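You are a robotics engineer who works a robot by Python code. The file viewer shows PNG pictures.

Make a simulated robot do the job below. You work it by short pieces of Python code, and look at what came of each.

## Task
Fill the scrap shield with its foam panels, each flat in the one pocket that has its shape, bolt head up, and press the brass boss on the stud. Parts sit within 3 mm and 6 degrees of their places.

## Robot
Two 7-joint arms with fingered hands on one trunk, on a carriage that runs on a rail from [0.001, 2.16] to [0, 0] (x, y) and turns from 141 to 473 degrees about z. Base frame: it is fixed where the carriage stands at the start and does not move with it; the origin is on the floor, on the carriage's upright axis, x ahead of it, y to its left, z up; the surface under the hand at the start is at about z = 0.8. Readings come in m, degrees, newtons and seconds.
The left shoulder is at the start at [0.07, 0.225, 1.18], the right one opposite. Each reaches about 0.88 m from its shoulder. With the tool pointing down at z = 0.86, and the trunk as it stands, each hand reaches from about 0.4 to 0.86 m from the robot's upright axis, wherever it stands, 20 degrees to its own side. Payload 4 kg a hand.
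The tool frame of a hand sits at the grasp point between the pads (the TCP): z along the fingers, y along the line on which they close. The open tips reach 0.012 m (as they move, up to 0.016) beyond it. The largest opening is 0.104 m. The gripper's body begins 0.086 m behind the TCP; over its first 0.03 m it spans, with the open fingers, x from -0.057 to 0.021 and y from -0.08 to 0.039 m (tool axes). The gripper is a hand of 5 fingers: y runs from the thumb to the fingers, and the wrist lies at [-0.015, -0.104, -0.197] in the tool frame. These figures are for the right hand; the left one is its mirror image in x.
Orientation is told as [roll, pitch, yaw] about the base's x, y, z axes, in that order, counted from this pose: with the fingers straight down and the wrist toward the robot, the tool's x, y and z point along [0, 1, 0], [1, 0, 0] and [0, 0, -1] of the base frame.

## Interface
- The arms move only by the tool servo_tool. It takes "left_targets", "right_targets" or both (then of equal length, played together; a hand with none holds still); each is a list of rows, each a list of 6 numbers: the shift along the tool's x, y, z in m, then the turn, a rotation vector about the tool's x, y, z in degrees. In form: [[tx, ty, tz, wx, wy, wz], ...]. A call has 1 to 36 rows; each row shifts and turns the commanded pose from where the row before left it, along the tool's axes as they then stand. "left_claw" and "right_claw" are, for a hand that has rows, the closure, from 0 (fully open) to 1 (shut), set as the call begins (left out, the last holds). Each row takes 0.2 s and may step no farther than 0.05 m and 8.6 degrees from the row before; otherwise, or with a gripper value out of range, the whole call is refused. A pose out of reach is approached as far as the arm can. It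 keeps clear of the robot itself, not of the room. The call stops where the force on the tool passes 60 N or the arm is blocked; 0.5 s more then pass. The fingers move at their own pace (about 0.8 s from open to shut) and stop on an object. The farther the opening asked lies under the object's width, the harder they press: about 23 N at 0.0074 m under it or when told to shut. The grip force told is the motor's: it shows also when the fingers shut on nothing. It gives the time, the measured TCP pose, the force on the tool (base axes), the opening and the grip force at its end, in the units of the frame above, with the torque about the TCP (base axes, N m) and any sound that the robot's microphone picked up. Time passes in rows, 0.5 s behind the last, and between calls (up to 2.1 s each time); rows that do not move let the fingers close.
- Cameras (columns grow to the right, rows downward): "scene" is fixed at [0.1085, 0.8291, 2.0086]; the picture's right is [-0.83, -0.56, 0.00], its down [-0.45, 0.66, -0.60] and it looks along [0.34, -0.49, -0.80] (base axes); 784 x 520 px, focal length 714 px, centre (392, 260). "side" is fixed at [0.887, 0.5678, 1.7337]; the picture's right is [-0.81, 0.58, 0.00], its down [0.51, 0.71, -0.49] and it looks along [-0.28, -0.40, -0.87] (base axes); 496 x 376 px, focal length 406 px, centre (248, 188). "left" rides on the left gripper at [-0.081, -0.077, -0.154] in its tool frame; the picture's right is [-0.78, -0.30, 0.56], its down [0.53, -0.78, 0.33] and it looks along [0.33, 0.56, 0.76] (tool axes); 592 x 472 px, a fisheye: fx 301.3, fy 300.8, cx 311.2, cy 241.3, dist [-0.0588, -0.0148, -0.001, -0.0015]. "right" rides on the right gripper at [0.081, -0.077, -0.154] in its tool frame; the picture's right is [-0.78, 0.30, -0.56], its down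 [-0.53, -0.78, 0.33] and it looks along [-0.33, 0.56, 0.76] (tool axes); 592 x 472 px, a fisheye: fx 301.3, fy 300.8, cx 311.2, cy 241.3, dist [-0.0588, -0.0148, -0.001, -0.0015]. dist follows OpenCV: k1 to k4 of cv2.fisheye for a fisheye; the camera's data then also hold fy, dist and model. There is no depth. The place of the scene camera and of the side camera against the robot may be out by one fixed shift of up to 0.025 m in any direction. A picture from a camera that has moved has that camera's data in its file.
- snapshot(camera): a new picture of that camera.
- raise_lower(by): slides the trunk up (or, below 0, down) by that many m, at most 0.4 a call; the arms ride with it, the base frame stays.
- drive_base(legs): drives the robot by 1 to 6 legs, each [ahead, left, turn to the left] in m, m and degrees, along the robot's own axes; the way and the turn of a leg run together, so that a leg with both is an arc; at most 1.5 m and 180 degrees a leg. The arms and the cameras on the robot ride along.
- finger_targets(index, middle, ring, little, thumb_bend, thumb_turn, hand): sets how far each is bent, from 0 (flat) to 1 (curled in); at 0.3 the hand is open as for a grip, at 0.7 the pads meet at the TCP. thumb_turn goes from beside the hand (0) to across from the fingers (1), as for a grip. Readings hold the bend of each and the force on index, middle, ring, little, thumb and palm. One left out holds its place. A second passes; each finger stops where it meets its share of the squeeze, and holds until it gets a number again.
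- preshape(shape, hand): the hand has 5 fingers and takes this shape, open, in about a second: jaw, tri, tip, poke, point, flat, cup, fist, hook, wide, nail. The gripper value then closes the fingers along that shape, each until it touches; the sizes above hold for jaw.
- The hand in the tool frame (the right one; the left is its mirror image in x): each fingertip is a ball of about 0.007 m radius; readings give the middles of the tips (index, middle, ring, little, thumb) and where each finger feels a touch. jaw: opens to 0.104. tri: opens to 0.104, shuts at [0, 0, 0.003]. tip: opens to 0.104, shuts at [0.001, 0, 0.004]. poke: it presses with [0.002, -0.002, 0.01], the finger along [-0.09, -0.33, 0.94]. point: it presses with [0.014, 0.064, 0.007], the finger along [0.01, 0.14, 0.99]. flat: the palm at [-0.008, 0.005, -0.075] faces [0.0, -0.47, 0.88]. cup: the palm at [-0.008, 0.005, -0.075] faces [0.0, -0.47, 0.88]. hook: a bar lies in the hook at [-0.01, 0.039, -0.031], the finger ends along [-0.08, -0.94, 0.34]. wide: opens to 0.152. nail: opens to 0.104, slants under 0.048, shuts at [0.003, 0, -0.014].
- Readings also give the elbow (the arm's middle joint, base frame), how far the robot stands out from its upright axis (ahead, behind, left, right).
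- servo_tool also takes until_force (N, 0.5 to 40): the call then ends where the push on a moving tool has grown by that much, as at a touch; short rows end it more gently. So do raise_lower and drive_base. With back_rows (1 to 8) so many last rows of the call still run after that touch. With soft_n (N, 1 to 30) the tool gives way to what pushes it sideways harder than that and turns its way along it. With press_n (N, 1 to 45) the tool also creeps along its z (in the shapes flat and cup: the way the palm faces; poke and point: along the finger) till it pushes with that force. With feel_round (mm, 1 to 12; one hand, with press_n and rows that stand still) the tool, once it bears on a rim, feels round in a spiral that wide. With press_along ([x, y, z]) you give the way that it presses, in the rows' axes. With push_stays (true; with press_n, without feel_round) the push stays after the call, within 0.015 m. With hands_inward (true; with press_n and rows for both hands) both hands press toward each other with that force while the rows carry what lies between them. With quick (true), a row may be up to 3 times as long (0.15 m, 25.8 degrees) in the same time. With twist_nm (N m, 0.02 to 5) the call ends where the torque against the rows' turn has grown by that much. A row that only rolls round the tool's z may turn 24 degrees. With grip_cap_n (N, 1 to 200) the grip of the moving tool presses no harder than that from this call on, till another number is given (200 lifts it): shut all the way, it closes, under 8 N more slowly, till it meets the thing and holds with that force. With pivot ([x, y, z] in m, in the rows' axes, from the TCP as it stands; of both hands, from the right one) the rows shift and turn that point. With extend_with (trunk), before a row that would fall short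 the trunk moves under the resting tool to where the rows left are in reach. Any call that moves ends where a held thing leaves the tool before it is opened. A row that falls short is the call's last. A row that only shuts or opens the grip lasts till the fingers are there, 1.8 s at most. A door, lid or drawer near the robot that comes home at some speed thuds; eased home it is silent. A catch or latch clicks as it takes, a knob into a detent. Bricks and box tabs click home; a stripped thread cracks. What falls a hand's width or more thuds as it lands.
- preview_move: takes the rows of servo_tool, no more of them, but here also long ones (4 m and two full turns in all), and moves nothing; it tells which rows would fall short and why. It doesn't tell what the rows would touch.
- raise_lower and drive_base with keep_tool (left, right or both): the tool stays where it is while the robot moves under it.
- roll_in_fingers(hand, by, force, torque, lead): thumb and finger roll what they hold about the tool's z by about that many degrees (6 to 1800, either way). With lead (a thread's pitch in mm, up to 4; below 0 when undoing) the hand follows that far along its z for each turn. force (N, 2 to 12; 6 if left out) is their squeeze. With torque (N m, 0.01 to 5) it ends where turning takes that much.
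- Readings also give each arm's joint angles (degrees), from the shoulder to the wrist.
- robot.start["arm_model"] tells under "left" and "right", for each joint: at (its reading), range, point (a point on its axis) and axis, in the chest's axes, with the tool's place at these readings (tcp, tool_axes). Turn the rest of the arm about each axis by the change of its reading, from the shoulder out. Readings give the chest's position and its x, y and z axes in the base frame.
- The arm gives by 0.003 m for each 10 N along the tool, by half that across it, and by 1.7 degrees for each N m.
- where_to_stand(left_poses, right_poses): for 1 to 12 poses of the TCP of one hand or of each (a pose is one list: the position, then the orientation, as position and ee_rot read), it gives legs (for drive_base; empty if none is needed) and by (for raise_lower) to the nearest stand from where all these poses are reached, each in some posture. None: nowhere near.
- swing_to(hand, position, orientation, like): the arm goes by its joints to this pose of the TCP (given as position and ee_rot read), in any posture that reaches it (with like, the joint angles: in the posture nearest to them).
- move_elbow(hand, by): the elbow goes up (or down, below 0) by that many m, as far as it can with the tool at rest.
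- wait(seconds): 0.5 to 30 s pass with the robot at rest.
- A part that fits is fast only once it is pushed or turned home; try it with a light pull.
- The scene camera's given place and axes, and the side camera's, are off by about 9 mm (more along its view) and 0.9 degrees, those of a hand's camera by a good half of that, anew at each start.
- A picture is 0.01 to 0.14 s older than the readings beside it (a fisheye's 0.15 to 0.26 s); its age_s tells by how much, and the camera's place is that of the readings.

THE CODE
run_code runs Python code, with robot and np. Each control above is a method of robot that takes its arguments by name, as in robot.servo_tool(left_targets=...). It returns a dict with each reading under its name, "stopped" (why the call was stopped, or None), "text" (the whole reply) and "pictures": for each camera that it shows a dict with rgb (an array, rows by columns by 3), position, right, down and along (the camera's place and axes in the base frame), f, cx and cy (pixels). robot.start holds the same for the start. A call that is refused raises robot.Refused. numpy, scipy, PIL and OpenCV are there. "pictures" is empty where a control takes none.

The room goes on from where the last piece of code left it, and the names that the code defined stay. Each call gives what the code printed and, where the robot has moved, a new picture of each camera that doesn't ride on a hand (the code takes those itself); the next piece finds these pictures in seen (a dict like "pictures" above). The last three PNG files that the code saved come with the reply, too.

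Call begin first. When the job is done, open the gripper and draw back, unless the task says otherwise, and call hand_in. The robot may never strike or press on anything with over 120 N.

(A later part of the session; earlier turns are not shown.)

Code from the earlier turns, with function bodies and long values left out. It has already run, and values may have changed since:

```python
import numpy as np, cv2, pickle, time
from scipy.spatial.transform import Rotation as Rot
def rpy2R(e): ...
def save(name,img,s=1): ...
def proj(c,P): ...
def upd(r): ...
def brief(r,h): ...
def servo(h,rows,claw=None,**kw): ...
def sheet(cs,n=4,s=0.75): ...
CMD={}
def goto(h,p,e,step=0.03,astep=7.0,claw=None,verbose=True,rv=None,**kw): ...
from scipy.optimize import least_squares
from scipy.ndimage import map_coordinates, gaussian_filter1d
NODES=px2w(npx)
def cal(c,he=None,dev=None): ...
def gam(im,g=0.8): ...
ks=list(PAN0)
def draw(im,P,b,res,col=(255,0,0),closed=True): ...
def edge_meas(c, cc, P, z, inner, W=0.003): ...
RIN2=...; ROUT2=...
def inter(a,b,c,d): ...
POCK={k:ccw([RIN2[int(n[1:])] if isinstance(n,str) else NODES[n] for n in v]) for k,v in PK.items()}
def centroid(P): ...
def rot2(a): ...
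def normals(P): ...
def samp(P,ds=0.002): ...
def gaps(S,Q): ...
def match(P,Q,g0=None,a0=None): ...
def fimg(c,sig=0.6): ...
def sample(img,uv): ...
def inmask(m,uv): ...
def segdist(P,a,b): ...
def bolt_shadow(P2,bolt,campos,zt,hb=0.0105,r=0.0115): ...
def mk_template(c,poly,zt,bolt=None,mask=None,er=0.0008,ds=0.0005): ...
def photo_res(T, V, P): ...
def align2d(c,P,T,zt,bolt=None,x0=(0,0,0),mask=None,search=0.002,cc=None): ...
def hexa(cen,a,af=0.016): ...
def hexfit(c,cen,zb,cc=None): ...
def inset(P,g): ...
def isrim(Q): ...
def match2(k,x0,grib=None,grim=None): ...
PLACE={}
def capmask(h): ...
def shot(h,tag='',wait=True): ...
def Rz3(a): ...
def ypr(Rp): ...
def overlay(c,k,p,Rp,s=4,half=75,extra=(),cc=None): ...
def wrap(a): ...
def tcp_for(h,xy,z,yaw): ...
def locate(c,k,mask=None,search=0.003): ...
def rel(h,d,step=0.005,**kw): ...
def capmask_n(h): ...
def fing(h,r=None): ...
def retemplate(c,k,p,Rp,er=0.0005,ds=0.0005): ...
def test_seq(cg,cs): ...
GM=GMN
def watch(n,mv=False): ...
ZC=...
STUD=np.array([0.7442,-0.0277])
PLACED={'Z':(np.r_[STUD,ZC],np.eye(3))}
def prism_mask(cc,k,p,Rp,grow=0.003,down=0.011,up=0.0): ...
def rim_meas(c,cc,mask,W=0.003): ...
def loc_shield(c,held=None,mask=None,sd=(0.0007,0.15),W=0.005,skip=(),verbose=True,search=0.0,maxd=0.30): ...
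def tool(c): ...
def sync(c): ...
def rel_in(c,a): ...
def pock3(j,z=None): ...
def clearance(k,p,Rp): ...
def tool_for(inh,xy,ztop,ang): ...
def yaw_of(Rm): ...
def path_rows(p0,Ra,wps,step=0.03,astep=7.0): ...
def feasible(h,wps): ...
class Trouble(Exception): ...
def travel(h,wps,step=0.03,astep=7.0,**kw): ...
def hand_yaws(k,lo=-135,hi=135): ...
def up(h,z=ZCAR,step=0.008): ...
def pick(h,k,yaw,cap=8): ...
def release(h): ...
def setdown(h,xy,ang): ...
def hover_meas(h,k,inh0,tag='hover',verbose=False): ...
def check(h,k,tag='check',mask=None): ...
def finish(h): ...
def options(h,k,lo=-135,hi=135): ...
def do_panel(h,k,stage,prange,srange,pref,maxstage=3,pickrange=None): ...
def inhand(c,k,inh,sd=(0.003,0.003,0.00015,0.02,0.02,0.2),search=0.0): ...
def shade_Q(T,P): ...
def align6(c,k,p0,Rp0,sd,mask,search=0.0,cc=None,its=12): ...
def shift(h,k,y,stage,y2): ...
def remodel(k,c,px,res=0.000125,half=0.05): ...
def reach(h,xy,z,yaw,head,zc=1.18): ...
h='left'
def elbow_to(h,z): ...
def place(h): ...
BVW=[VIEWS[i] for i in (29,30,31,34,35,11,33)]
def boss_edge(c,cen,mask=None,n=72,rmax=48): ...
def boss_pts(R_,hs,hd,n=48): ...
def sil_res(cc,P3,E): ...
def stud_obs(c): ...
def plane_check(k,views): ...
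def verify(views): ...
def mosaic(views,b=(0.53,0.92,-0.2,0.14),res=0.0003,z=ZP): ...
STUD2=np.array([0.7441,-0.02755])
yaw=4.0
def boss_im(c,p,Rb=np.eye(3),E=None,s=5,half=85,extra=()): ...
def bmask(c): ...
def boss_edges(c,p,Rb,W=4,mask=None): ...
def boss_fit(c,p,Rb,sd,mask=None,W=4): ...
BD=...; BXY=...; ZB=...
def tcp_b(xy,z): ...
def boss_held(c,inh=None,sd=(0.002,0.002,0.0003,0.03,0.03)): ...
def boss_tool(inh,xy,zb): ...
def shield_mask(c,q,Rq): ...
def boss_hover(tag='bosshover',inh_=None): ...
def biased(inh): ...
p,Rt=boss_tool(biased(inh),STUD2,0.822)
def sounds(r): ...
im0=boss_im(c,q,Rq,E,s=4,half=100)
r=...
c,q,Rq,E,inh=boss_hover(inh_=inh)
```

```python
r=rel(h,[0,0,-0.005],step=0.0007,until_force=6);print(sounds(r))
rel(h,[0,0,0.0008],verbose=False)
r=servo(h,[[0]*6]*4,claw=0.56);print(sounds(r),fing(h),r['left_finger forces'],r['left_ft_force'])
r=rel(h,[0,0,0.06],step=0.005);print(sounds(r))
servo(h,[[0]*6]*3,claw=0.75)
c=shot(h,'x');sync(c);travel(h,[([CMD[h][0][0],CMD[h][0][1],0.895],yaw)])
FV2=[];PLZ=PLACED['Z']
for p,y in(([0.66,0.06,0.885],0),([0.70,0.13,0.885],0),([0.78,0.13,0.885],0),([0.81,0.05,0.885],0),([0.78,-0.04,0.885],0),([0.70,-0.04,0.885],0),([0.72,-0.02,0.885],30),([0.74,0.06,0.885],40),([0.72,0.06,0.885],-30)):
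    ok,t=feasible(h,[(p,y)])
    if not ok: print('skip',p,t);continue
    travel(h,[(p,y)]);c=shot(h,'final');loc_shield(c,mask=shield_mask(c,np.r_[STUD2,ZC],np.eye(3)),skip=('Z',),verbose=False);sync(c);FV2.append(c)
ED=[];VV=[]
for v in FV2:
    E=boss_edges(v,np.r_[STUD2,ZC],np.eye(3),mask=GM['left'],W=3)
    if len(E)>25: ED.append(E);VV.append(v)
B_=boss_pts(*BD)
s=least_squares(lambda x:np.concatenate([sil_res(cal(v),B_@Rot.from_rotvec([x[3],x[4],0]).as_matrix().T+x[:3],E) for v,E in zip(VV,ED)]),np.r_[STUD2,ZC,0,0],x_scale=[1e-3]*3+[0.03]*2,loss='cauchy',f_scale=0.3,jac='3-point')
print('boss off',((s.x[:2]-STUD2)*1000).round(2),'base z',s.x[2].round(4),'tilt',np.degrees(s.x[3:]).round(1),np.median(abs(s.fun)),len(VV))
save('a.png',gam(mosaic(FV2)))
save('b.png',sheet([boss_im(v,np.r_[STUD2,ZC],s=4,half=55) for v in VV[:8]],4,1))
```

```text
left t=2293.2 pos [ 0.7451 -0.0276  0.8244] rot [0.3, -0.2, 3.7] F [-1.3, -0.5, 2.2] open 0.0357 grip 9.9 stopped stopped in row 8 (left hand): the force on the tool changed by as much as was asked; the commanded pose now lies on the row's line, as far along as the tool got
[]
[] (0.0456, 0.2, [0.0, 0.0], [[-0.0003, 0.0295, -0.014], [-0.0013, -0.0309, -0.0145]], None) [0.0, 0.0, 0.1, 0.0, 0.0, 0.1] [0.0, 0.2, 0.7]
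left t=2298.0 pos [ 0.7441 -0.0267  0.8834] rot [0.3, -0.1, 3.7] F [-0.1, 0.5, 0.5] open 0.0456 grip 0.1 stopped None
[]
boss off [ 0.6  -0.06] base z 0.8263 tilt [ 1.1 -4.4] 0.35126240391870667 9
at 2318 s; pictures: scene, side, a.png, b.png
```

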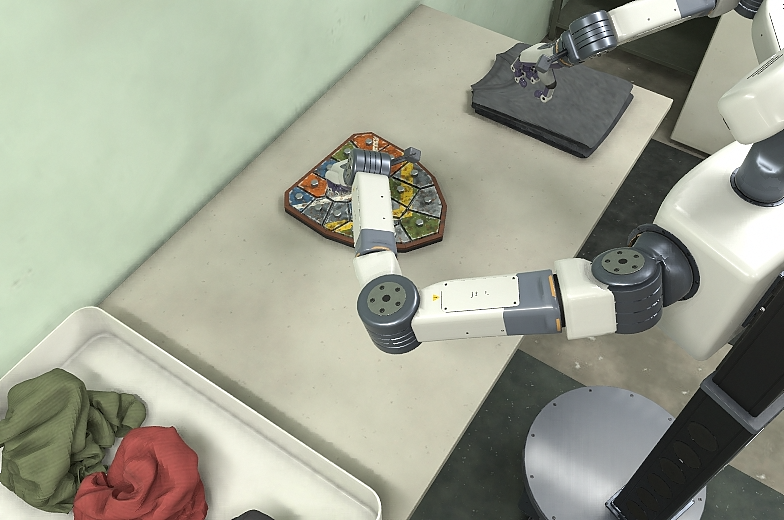

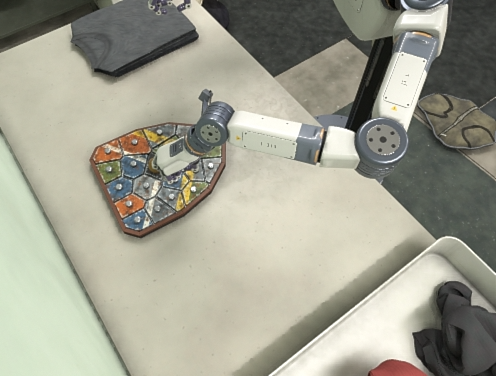

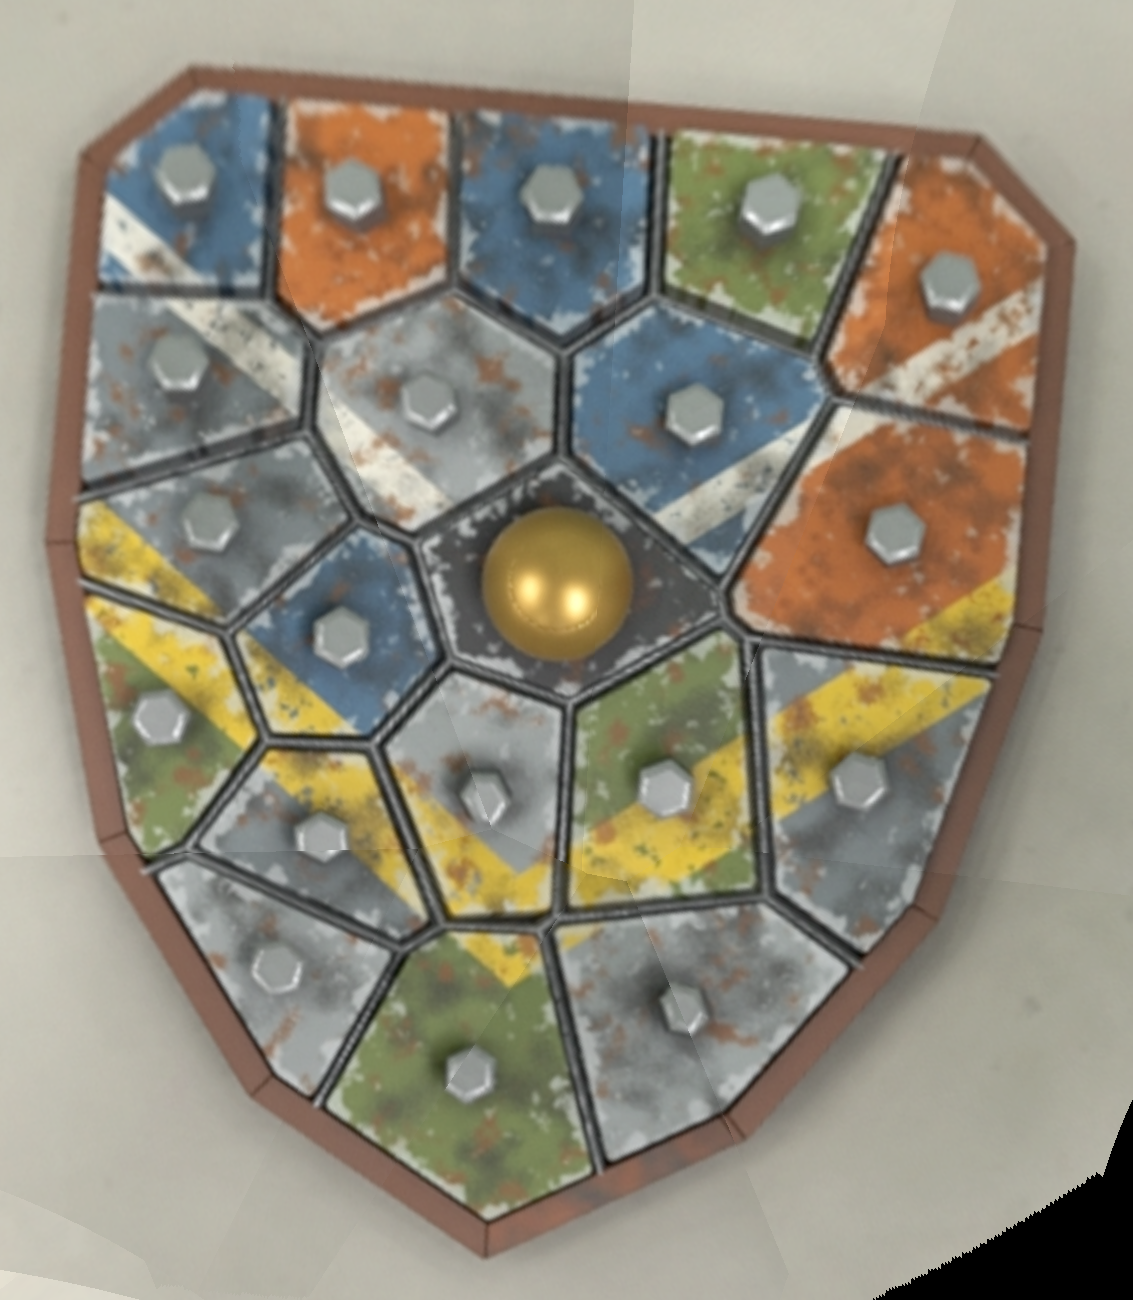

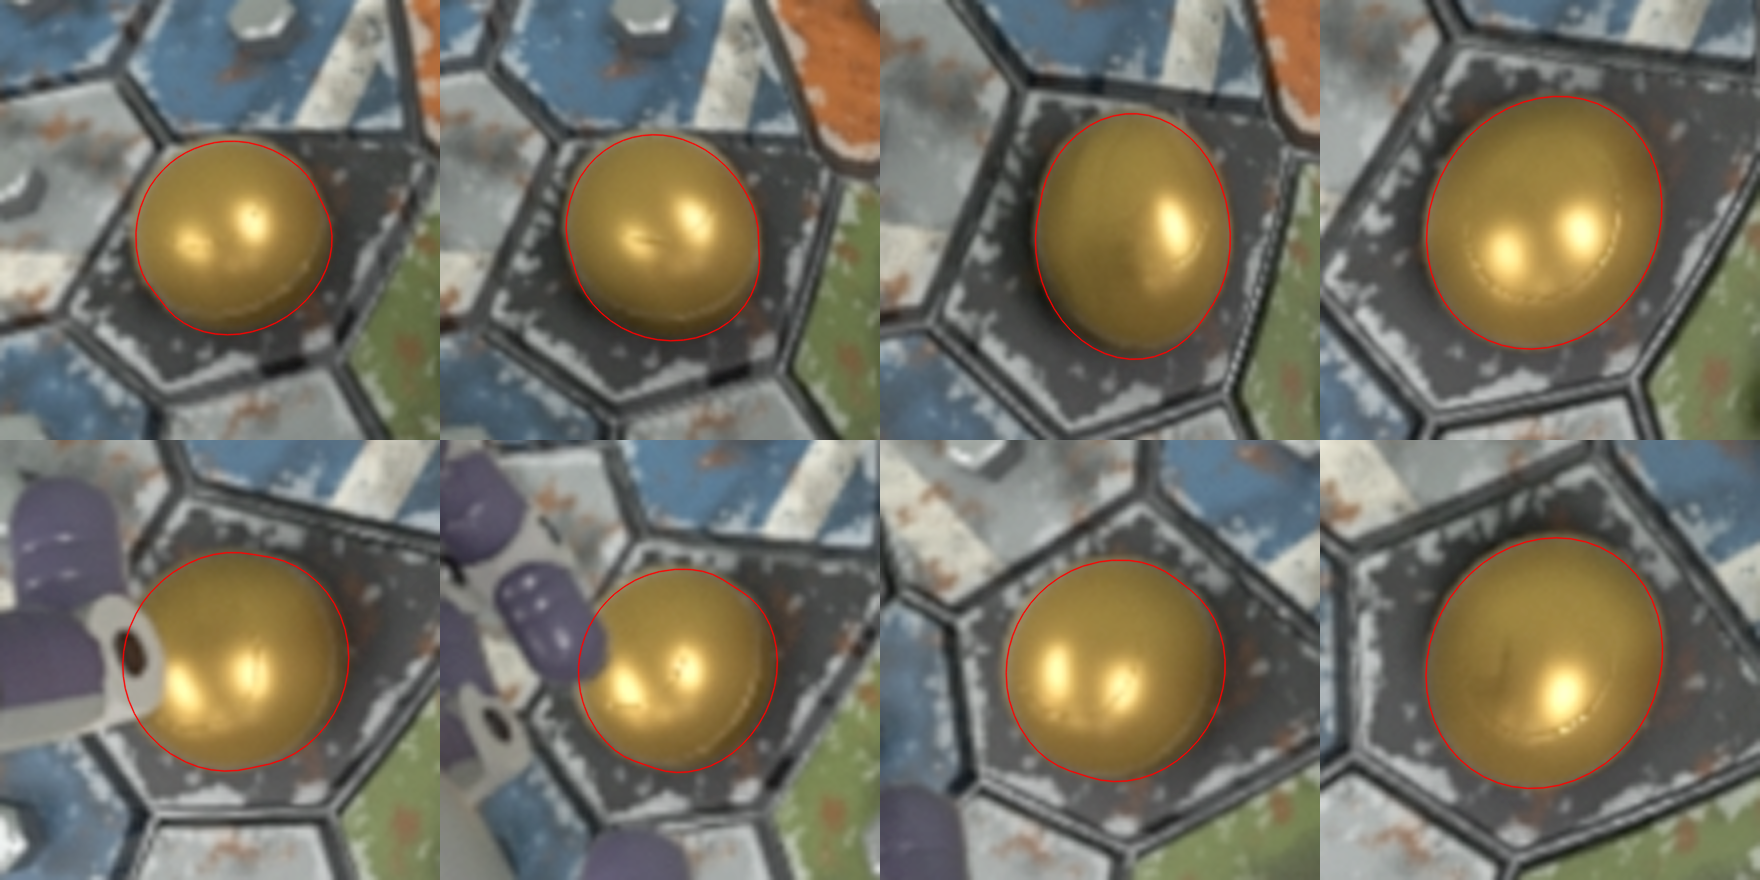

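```python
refs=BVW[-3:];LV=[]
for v in refs:
    d=v['fp']-np.r_[BXY,ZB];y=round(yaw_of(v['fR']));p=np.r_[STUD2,ZC]+d
    travel(h,[([p[0],p[1],0.895],y),(p,y)]);c=shot(h,'low');loc_shield(c,mask=shield_mask(c,np.r_[STUD2,ZC],np.eye(3)),skip=('Z',),maxd=0.33);sync(c);LV.append(c);up(h,0.895)
def face(c,p,res=0.00012,half=0.03):
    # picture resampled on a plane through the boss, square to the line of sight
    cc=cal(c);q=p+[0,0,0.01];d=q-cc['position'];d/=np.linalg.norm(d);rt=np.cross(d,[0,0,1.]);rt/=np.linalg.norm(rt);dn=np.cross(d,rt)
    g=np.arange(-half,half,res);U,V=np.meshgrid(g,g);uv=proj(cc,q+U[...,None]*rt+V[...,None]*dn).astype(np.float32)
    im=gam(cv2.remap(c['rgb'],uv[...,0],uv[...,1],cv2.INTER_CUBIC),0.7);return im,np.degrees(np.arcsin(-d[2]))
rows=[]
for v,c in zip(refs,LV):
    a,e1=face(v,np.r_[BXY,ZB]);b_,e2=face(c,np.r_[STUD2,ZC]);print(e1,e2)
    for im in(a,b_):
        for yy in range(50,500,50): im[yy,::6]=(255,0,0)
    rows.append(np.hstack([a,b_]))
save('a.png',np.vstack(rows))
```

```text
loc: ribs 0 rim 2 lm CEDIMLPSRA mad [None, 0.31, 0.11] dev [-1.    0.02  0.4   0.05  0.1   0.12]
 loc: ribs 0 rim 5 lm GCEDBHNIMJLPSA mad [None, 0.19, 0.06] dev [-0.93  0.72  0.17  0.14  0.11  0.24]
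 loc: ribs 0 rim 69 lm CEDFNIJLKOQPS mad [None, 0.07, 0.05] dev [-0.37 -0.35 -0.11  0.04  0.03  0.18]
43.670595400791356 43.611953469222115
42.46035368920142 42.407303832030976
83.11641285627238 82.76660887723408
at 2327 s; pictures: scene, side, a.png
```

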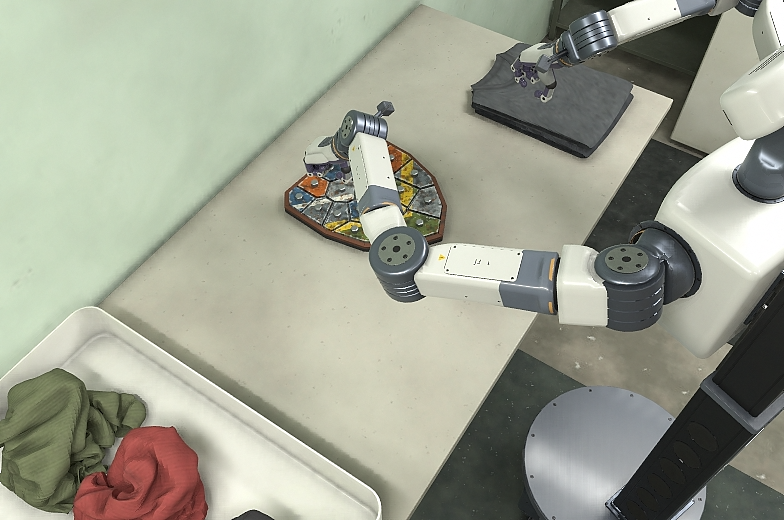

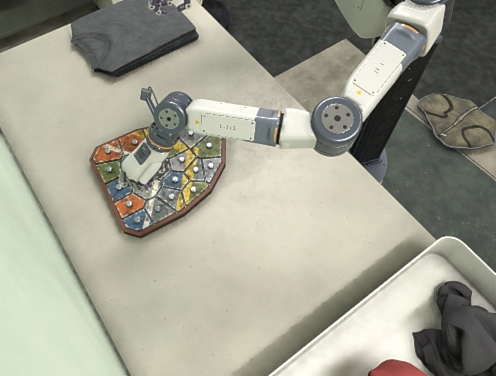

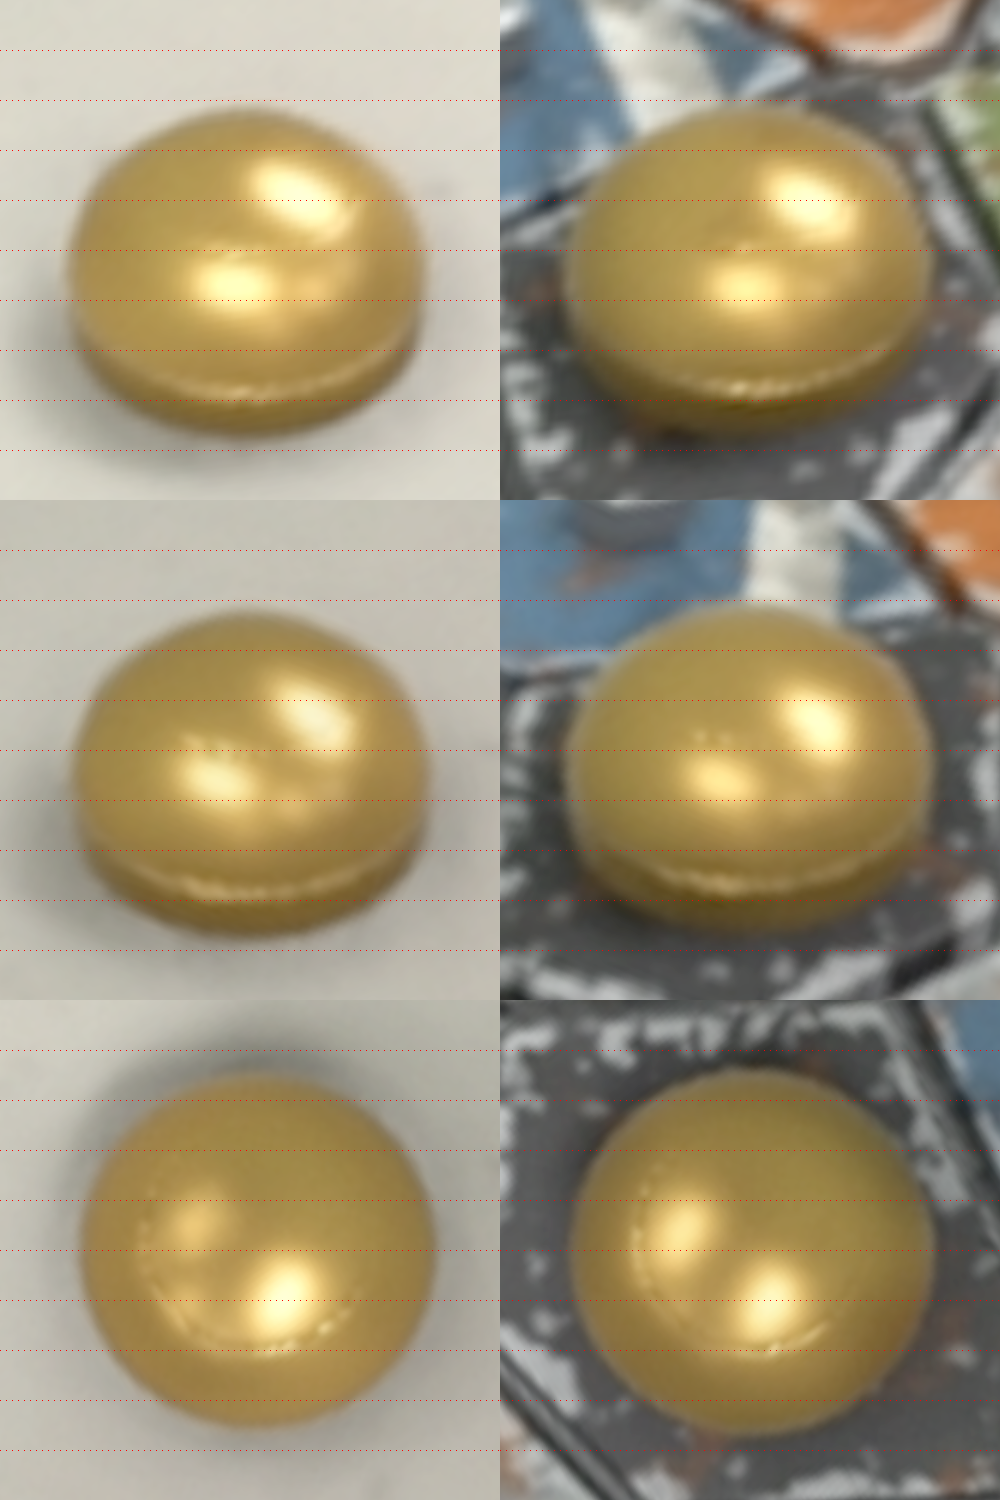

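```python
travel(h,[([0.744,-0.027,0.90],4)])
r=upd(robot.preshape(shape='poke',hand=h));print(r['left_fingertips'])
c=shot(h,'x');sync(c);tip=np.array(r['left_fingertips'][0]);Rt=rpy2R([0,0,4])
xy=STUD2+np.array([0.0005,-0.0005])  # known offset between arm readings and the shield model
def pk(z): o=Rt@tip;return np.r_[xy-o[:2],z]
goto(h,pk(0.868),Rt,step=0.006,until_force=3)
r=goto(h,pk(0.845),Rt,step=0.001,until_force=3);print(r['left_finger forces'],r.get('left_touch'))
c=shot(h,'poke');sync(c);save('a.png',boss_im(c,np.r_[STUD2,ZC],s=4,half=100))
```

```text
[[-0.0016, 0.006, 0.0055], [0.0094, -0.0022, -0.0453], [0.0256, -0.0068, -0.0521], [0.038, -0.0093, -0.0545], [-0.0109, 0.0013, -0.0392]]
left t=2332.2 pos [ 0.7401 -0.026   0.8668] rot [0.0, 0.5, 3.8] F [1.0, 0.5, 0.2] open 0.0001 grip 0.0 stopped None
left t=2335.2 pos [ 0.7393 -0.0257  0.8605] rot [0.0, 0.5, 3.8] F [0.9, -1.4, 0.2] open 0.0001 grip 0.0 stopped stopped in row 12 (left hand): the force on the tool changed by as much as was asked; the commanded pose now lies on the row's line, as far along as the tool got
[0.5, 0.0, 0.0, 0.0, 0.0, 0.1] [[-0.004, 0.0025, 0.0102], None, None, None, None]
at 2336 s; pictures: scene, side, a.png
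```

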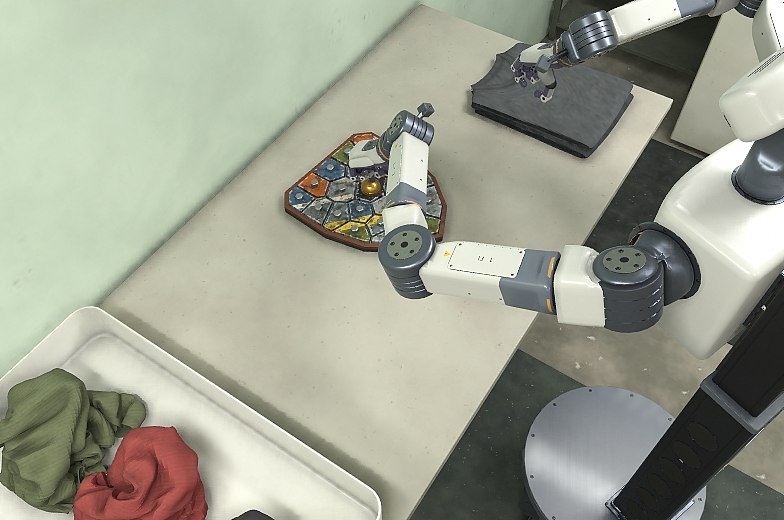

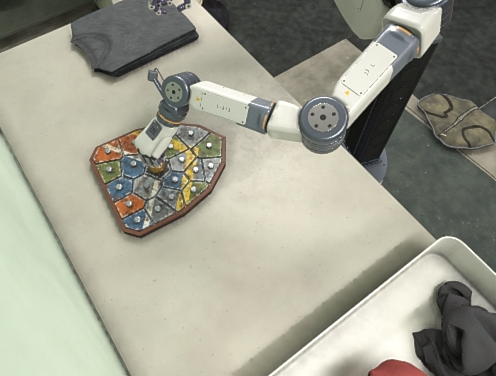

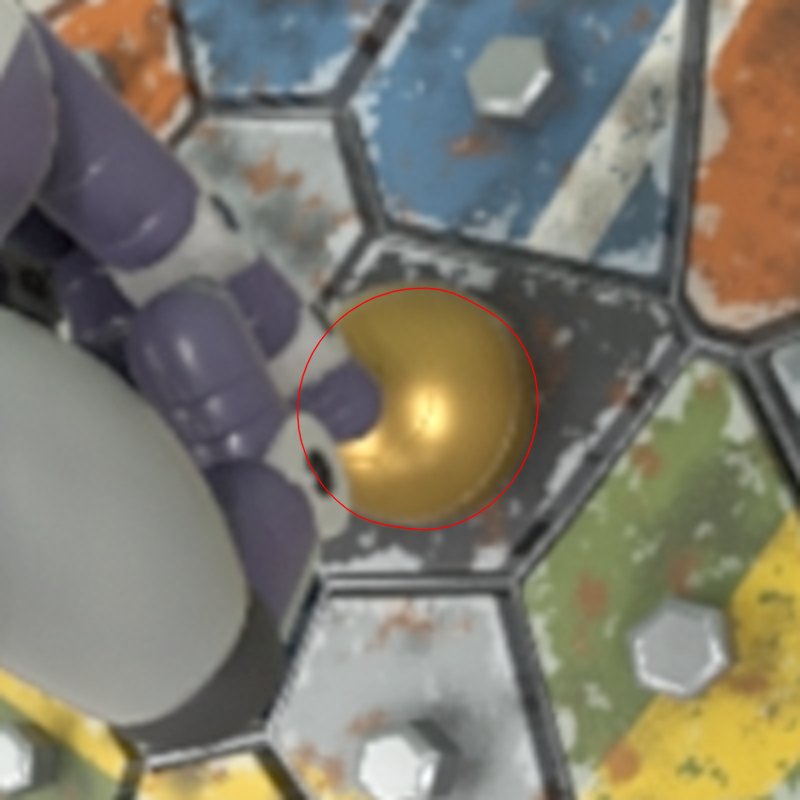

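```python
r=rel(h,[0,0,-0.014],step=0.0007,until_force=18);print(sounds(r),r['left_finger forces'],r.get('left_touch'),r['left_fingertips'][0])
r=upd(robot.wait(seconds=1.0));print(sounds(r),r['left_ft_force'],r['left_position'])
r=rel(h,[0,0,0.045],step=0.004);print(sounds(r))
upd(robot.preshape(shape='nail',hand=h));servo(h,[[0]*6]*5,claw=0.75);c=shot(h,'x');sync(c)
LV2=[]
for v in refs:
    d=v['fp']-np.r_[BXY,ZB];y=round(yaw_of(v['fR']));p=np.r_[STUD2,ZC]+d
    travel(h,[([p[0],p[1],0.895],y),(p,y)]);c=shot(h,'low');loc_shield(c,mask=shield_mask(c,np.r_[STUD2,ZC],np.eye(3)),skip=('Z',),maxd=0.33,verbose=False);sync(c);LV2.append(c);up(h,0.895)
rows=[]
for v,c,c2 in zip(refs,LV,LV2):
    ims=[face(v,np.r_[BXY,ZB])[0],face(c,np.r_[STUD2,ZC])[0],face(c2,np.r_[STUD2,ZC])[0]]
    print('ring row',[int(340+gaussian_filter1d(im[340:420,215:285].mean((1,2)),2,order=2).argmin()) for im in ims])
    for im in ims:
        for yy in range(50,500,50): im[yy,::6]=(255,0,0)
    rows.append(np.hstack(ims))
save('a.png',np.vstack(rows))
```

```text
left t=2340.4 pos [ 0.738  -0.0274  0.855 ] rot [-0.6, 0.1, 3.8] F [-3.4, 1.7, 17.2] open 0.0001 grip 0.0 stopped None
[] [16.2, 0.0, 0.0, 0.1, 0.1, 0.1] [[-0.0053, -0.0023, 0.0088], None, None, None, None] [-0.0031, -0.0064, 0.0004]
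[] [-6.7, 1.8, 17.6] [0.7362, -0.0277, 0.8566]
left t=2344.4 pos [ 0.7392 -0.0258  0.89  ] rot [0.0, 0.5, 3.7] F [-0.3, -0.4, -0.7] open 0.0001 grip 0.0 stopped None
[]
ring row [393, 389, 419]
ring row [394, 386, 409]
ring row [340, 340, 383]
at 2359 s; pictures: scene, side, a.png
```

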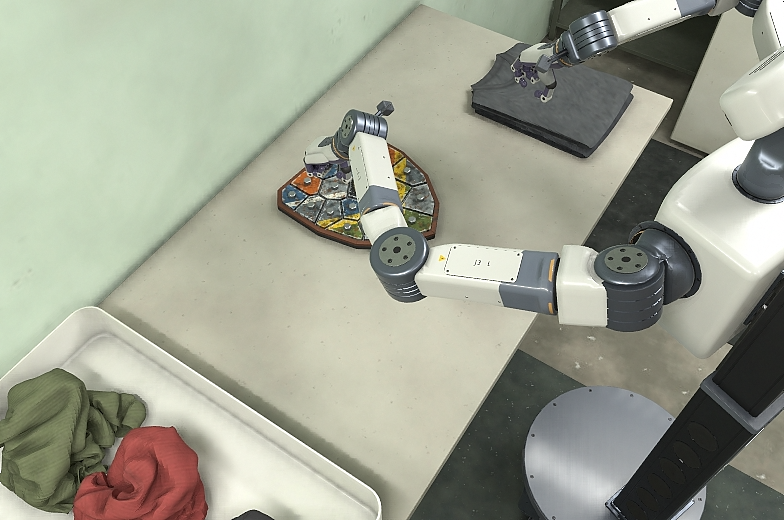

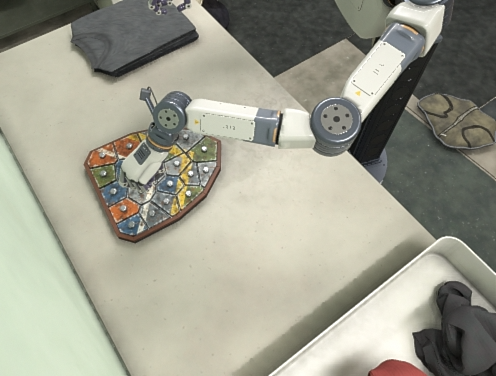

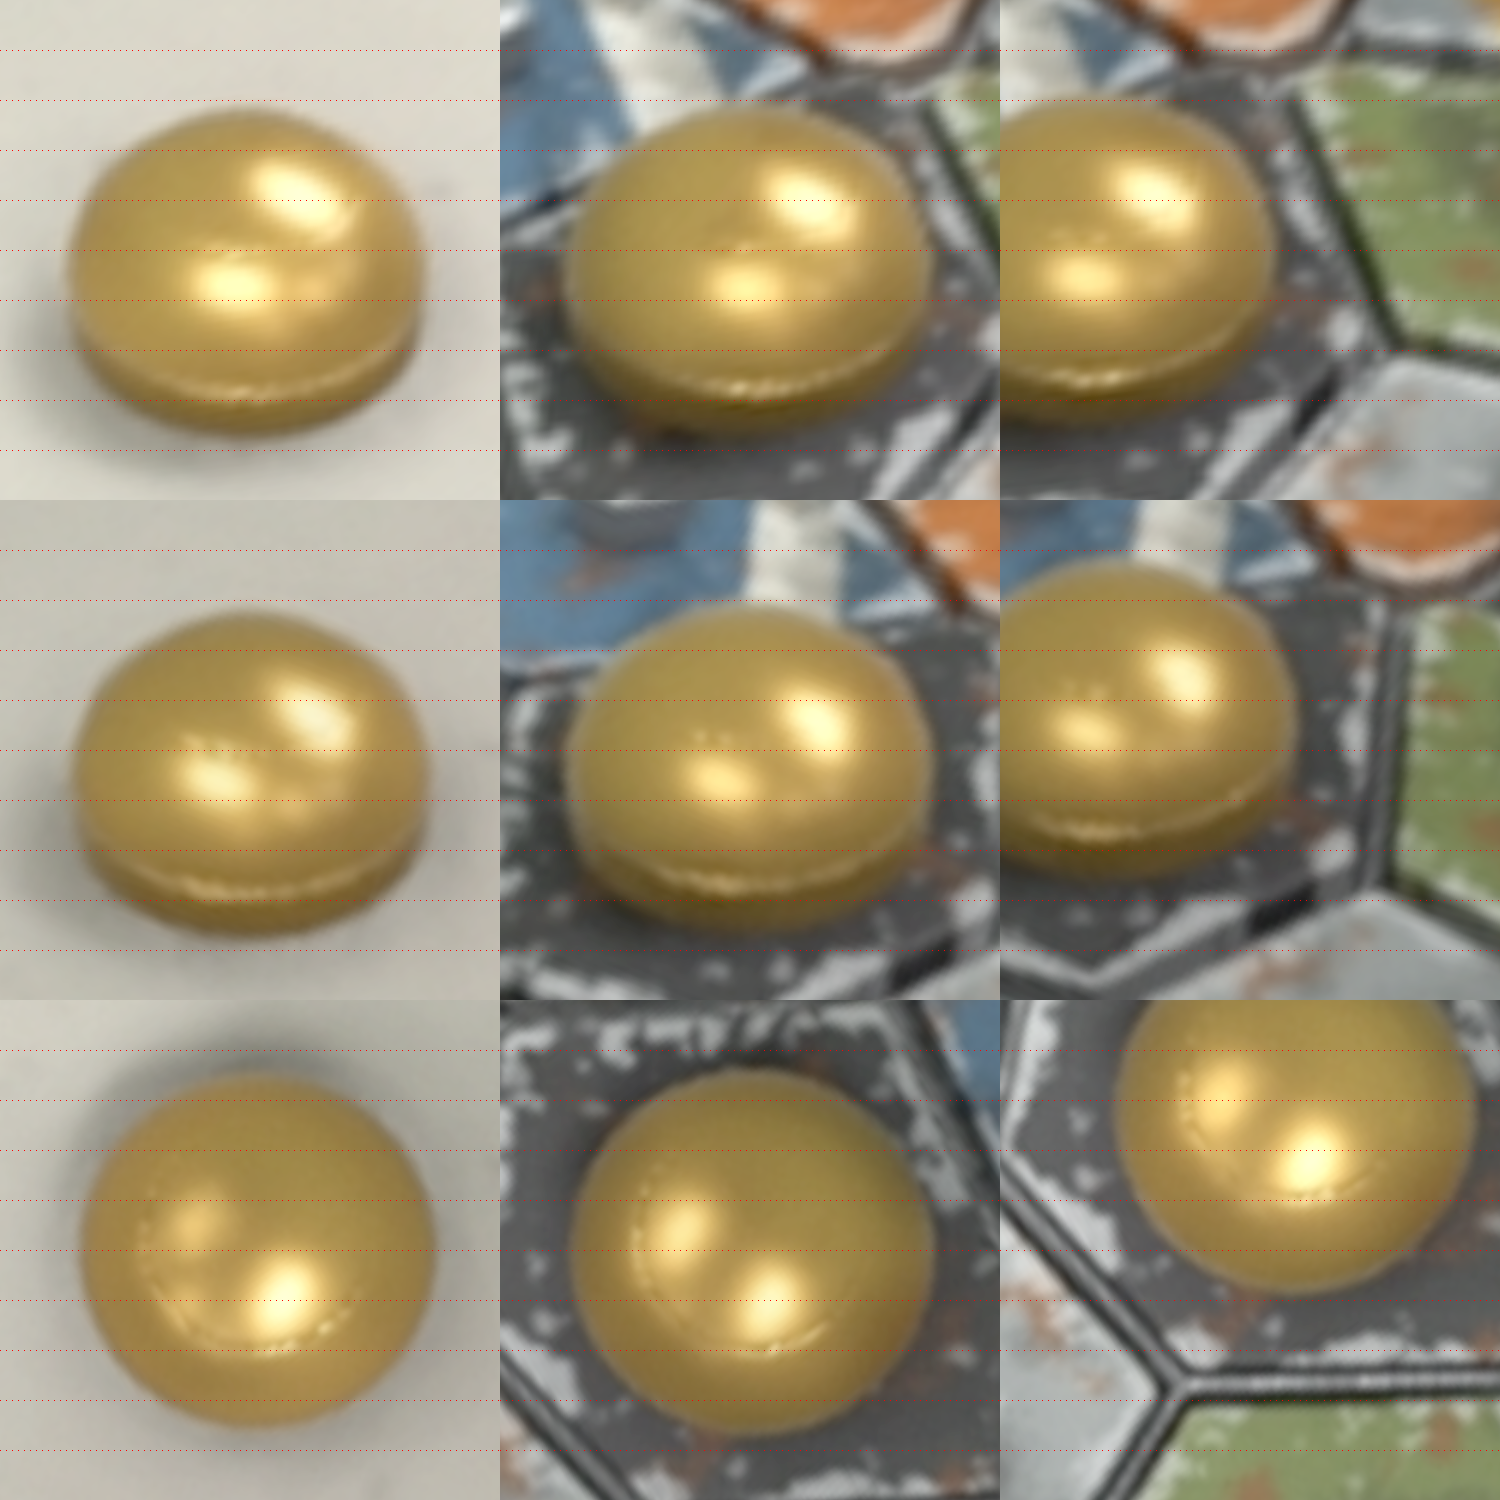

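```python
c=LV2[2];c['dev'][:]=0
src=[];dst=[]
for k_ in 'FDJLQKOCEN':
    p,Rp=PLACED[k_];a=align6(c,k_,p+[0.018,0.002,0],Rp,[0.01,0.01,1e-5,1e-4,1e-4,0.1],GM['left'],0.007)
    if a is None: continue
    print(k_,((a['p']-p)[:2]*1000).round(1),'%.1f err %.1f'%(wrap(ypr(a['R'])[0]-ypr(Rp)[0]),a['err']))
    if a['err']<7: src.append(p[:2]);dst.append(a['p'][:2])
src=np.array(src);dst=np.array(dst)
s=least_squares(lambda x:(((src-STUD2)@rot2(x[2]).T+STUD2+x[:2])-dst).ravel()*1000,[0.018,0,0],loss='soft_l1',x_scale=[1e-3,1e-3,0.01]);TX=s.x;print(TX[:2]*1000,np.degrees(TX[2]),np.abs(s.fun).max())
```

```text
F [17.2  3.7] -0.1 err 4.0
D [17.7  3.7] -0.1 err 3.7
J [17.5  3.8] -0.0 err 3.4
L [17.5  3.4] -0.2 err 4.9
Q [17.4  3.4] -0.1 err 4.2
K [17.6  3.4] 0.3 err 4.6
O [17.6  3.7] -0.1 err 4.4
C [17.6  3.8] 0.0 err 4.7
E [17.6  3.6] 0.2 err 5.4
N [17.4  3.8] -0.0 err 3.5
[17.53397517  3.65138334] -0.06295461269092723 0.2633386142213423
at 2359 s; pictures: none, as the robot has not moved
```

```python
S0=STUD2.copy();TF=lambda P:(np.asarray(P)-S0)@rot2(TX[2]).T+S0+TX[:2];dA=np.degrees(TX[2])
NODES=TF(NODES);RIN2=TF(RIN2);ROUT2=TF(ROUT2);POCK={j:TF(P) for j,P in POCK.items()}
PLACE={k_:(TF(v[0]),v[1]+dA) for k_,v in PLACE.items()};PLACED={k_:(np.r_[TF(v[0][:2]),v[0][2]],Rz3(dA)@v[1]) for k_,v in PLACED.items()}
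STUD=TF(STUD);STUD2=TF(STUD2)
FV3=[]
for p,y in(([0.68,0.06,0.885],0),([0.72,0.135,0.885],0),([0.80,0.135,0.885],0),([0.83,0.12,0.885],15),([0.825,0.055,0.885],0),([0.795,-0.035,0.885],0),([0.72,-0.035,0.885],0),([0.74,-0.015,0.885],30),([0.76,0.065,0.885],40),([0.74,0.065,0.885],-30)):
    ok,t=feasible(h,[(p,y)])
    if not ok: print('skip',p,t[:100]);continue
    travel(h,[(p,y)]);c=shot(h,'final');loc_shield(c,mask=shield_mask(c,np.r_[STUD2,ZC],np.eye(3)),skip=('Z',),verbose=False);sync(c);FV3.append(c)
for k_ in ks:
    x,n,a=plane_check(k_,FV3);t=PLACE[k_]
    print(k_,'top %.4f tilt %.1f %.1f (n=%d)'%(PLACED[k_][0][2]+x[0]*1e-3,x[1],x[2],n),'off',((a['p'][:2]-t[0])*1000).round(1),'yaw %.1f'%wrap(ypr(a['R'])[0]-t[1]))
for c in LV2:
    c['dev'][:]=0;loc_shield(c,mask=shield_mask(c,np.r_[STUD2,ZC],np.eye(3)),skip=('Z',),maxd=0.33,verbose=False)
ims=[face(c,np.r_[STUD2,ZC])[0] for c in LV2];print('ring rows',[int(340+gaussian_filter1d(im[340:420,215:285].mean((1,2)),2,order=2).argmin()) for im in ims[:2]])
save('b.png',np.hstack(ims));save('a.png',gam(mosaic(FV3,b=(0.55,0.94,-0.196,0.144))))
```

```text
A top 0.8235 tilt -0.4 -0.2 (n=3) off [0.7 0.2] yaw 0.6
B top 0.8231 tilt 0.3 -0.2 (n=4) off [ 0.9 -0.6] yaw -0.3
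C top 0.8232 tilt 0.0 -0.2 (n=5) off [0.7 0.1] yaw 0.3
D top 0.8231 tilt -0.0 -0.1 (n=5) off [-0.2  0.1] yaw -0.4
E top 0.8231 tilt 0.1 0.0 (n=5) off [ 0.2 -0.3] yaw 0.3
F top 0.8231 tilt -0.1 -0.1 (n=3) off [ 0.4 -0.4] yaw -0.2
G top 0.8231 tilt 0.7 -0.6 (n=5) off [ 0.4 -0.8] yaw 0.1
H top 0.8232 tilt 0.1 0.0 (n=3) off [ 0.8 -0.4] yaw 0.1
I top 0.8231 tilt -0.2 -0.2 (n=5) off [0.4 0.3] yaw -0.7
J top 0.8231 tilt -0.4 -0.1 (n=5) off [ 0.3 -0.5] yaw 0.5
K top 0.8232 tilt -0.4 -0.1 (n=4) off [ 0.5 -0.5] yaw -0.0
L top 0.8234 tilt -0.1 -0.0 (n=5) off [-0.3 -0.3] yaw 0.1
M top 0.8232 tilt -0.2 0.1 (n=4) off [ 0.2 -0.6] yaw 0.4
N top 0.8233 tilt 0.1 0.2 (n=4) off [ 0.6 -1.2] yaw 0.1
O top 0.8231 tilt 0.0 0.1 (n=2) off [-0.3 -0.6] yaw 0.3
P top 0.8231 tilt -0.6 -0.8 (n=3) off [0.3 0.1] yaw 0.1
Q top 0.8232 tilt -0.2 -0.1 (n=5) off [1.  0.7] yaw 0.2
R top 0.8235 tilt -0.5 -0.4 (n=3) off [-0.1 -0.3] yaw -0.3
S top 0.8230 tilt 0.2 -0.5 (n=4) off [ 0.7 -0.2] yaw 1.7
ring rows [388, 383]
at 2378 s; pictures: scene, side, b.png, a.png
```

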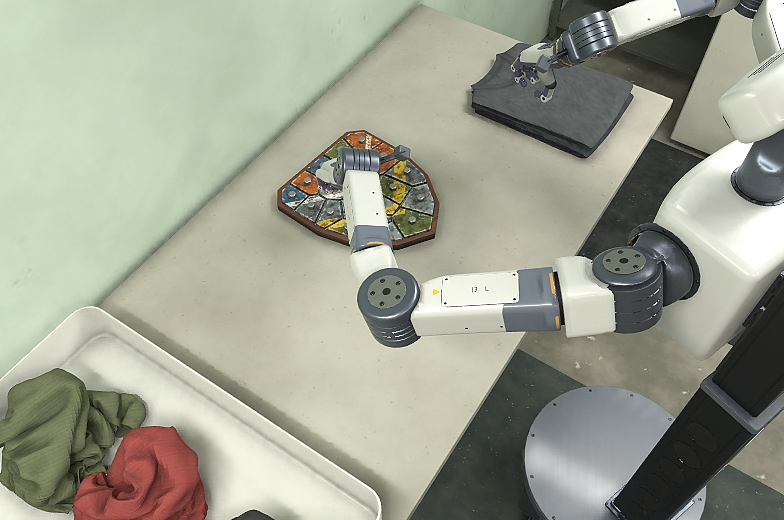

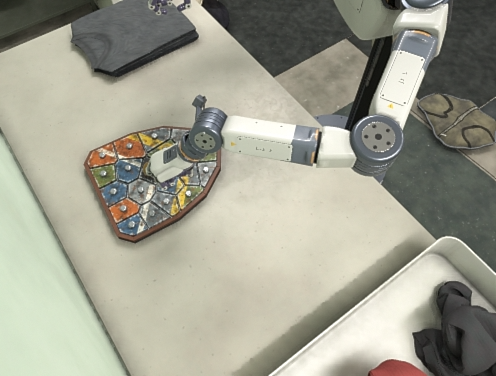

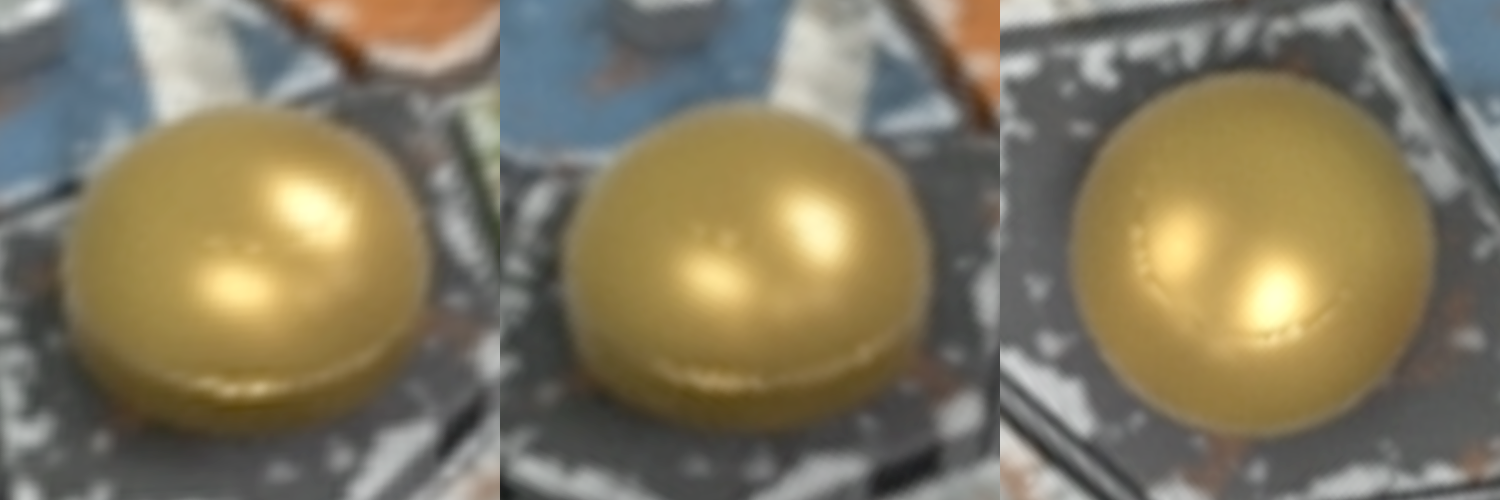

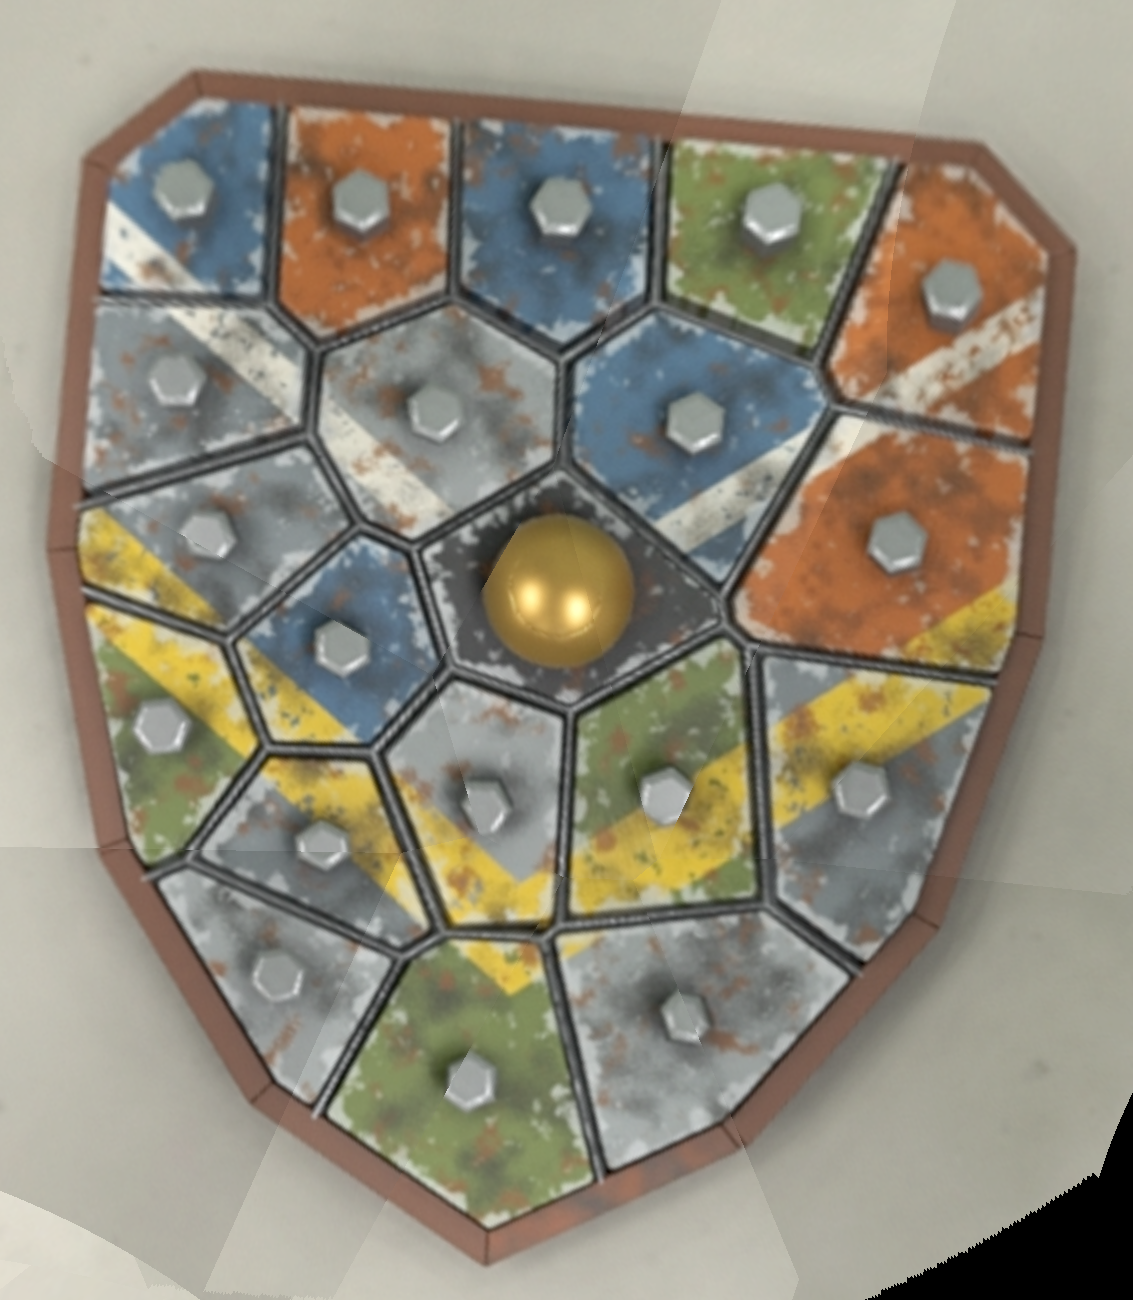

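```python
r=up('left',0.98)
print(r if not isinstance(r,dict) else r.get('text','')[:600])
r=travel('left',[([0.55,0.22,1.03],-10)])
print(r if not isinstance(r,dict) else r.get('text','')[:600])
```

```text
None
time: 2383.1
left_position: [0.5516, 0.2209, 1.029]
left_ee_rot: [-0.4, 0.2, -10.0]
left_ft_force: [-0.1, 0.0, 0.6]
left_torque: [-0.01, 0.01, 0.0]
left_opening: 0.0264
left_grip_force: 0.0
left_shape: nail
left_bend: [0.71, 0.93, 0.95, 0.96, 0.5, 1.0]
left_finger forces: [0.0, 0.1, 0.1, 0.0, 0.0, 0.1]
left_fingertips: [[-0.002, 0.0198, -0.0139], [0.009, -0.0038, -0.0467], [0.0235, -0.0076, -0.0559], [0.0364, -0.0078, -0.0617], [-0.0033, -0.0201, -0.0149]]
left_joint angles: [73.0, 92.8, -63.6, 128.9, 69.7, -71.3, 49.1]
left_elbow: [0.257, 0.5105, 1.1877]
right_position: [0.5082, -0.284, 1.025
at 2383 s; pictures: scene, side
```

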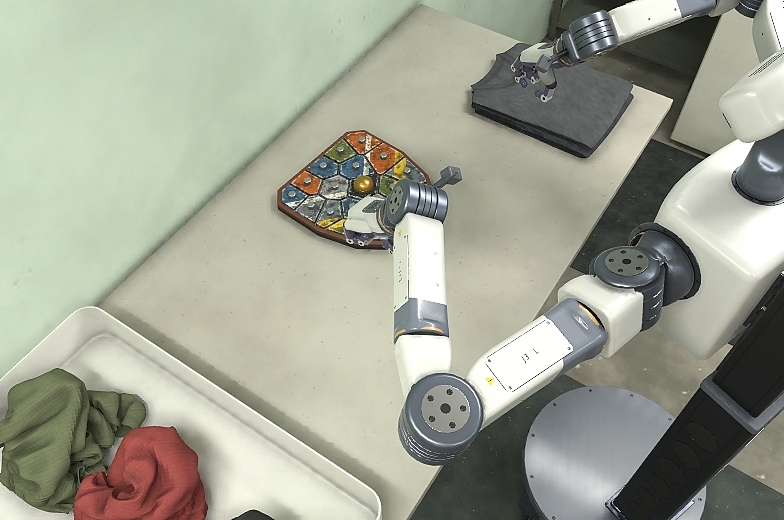

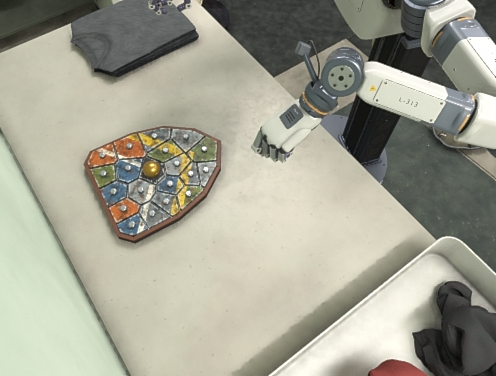

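```python
r=robot.servo_tool(left_targets=[[0]*6]*6,right_targets=[[0]*6]*6,left_claw=0.0,right_claw=0.0)
for k in ['time','left_position','left_opening','left_ft_force','right_position','right_opening','right_ft_force','stopped']:
    print(k,r.get(k))
from PIL import Image
p=robot.snapshot(camera='side')['pictures']['side']['rgb']
Image.fromarray(p[110:260,65:240]).resize((1050,900),Image.LANCZOS).save('final_side.png')
```

```text
time 2385.5
left_position [0.5517, 0.2206, 1.0287]
left_opening 0.1042
left_ft_force [0.0, -0.4, 0.0]
right_position [0.5083, -0.2839, 1.025]
right_opening 0.1019
right_ft_force [-0.1, 0.3, -0.5]
stopped None
at 2386 s; pictures: scene, side, final_side.png
```

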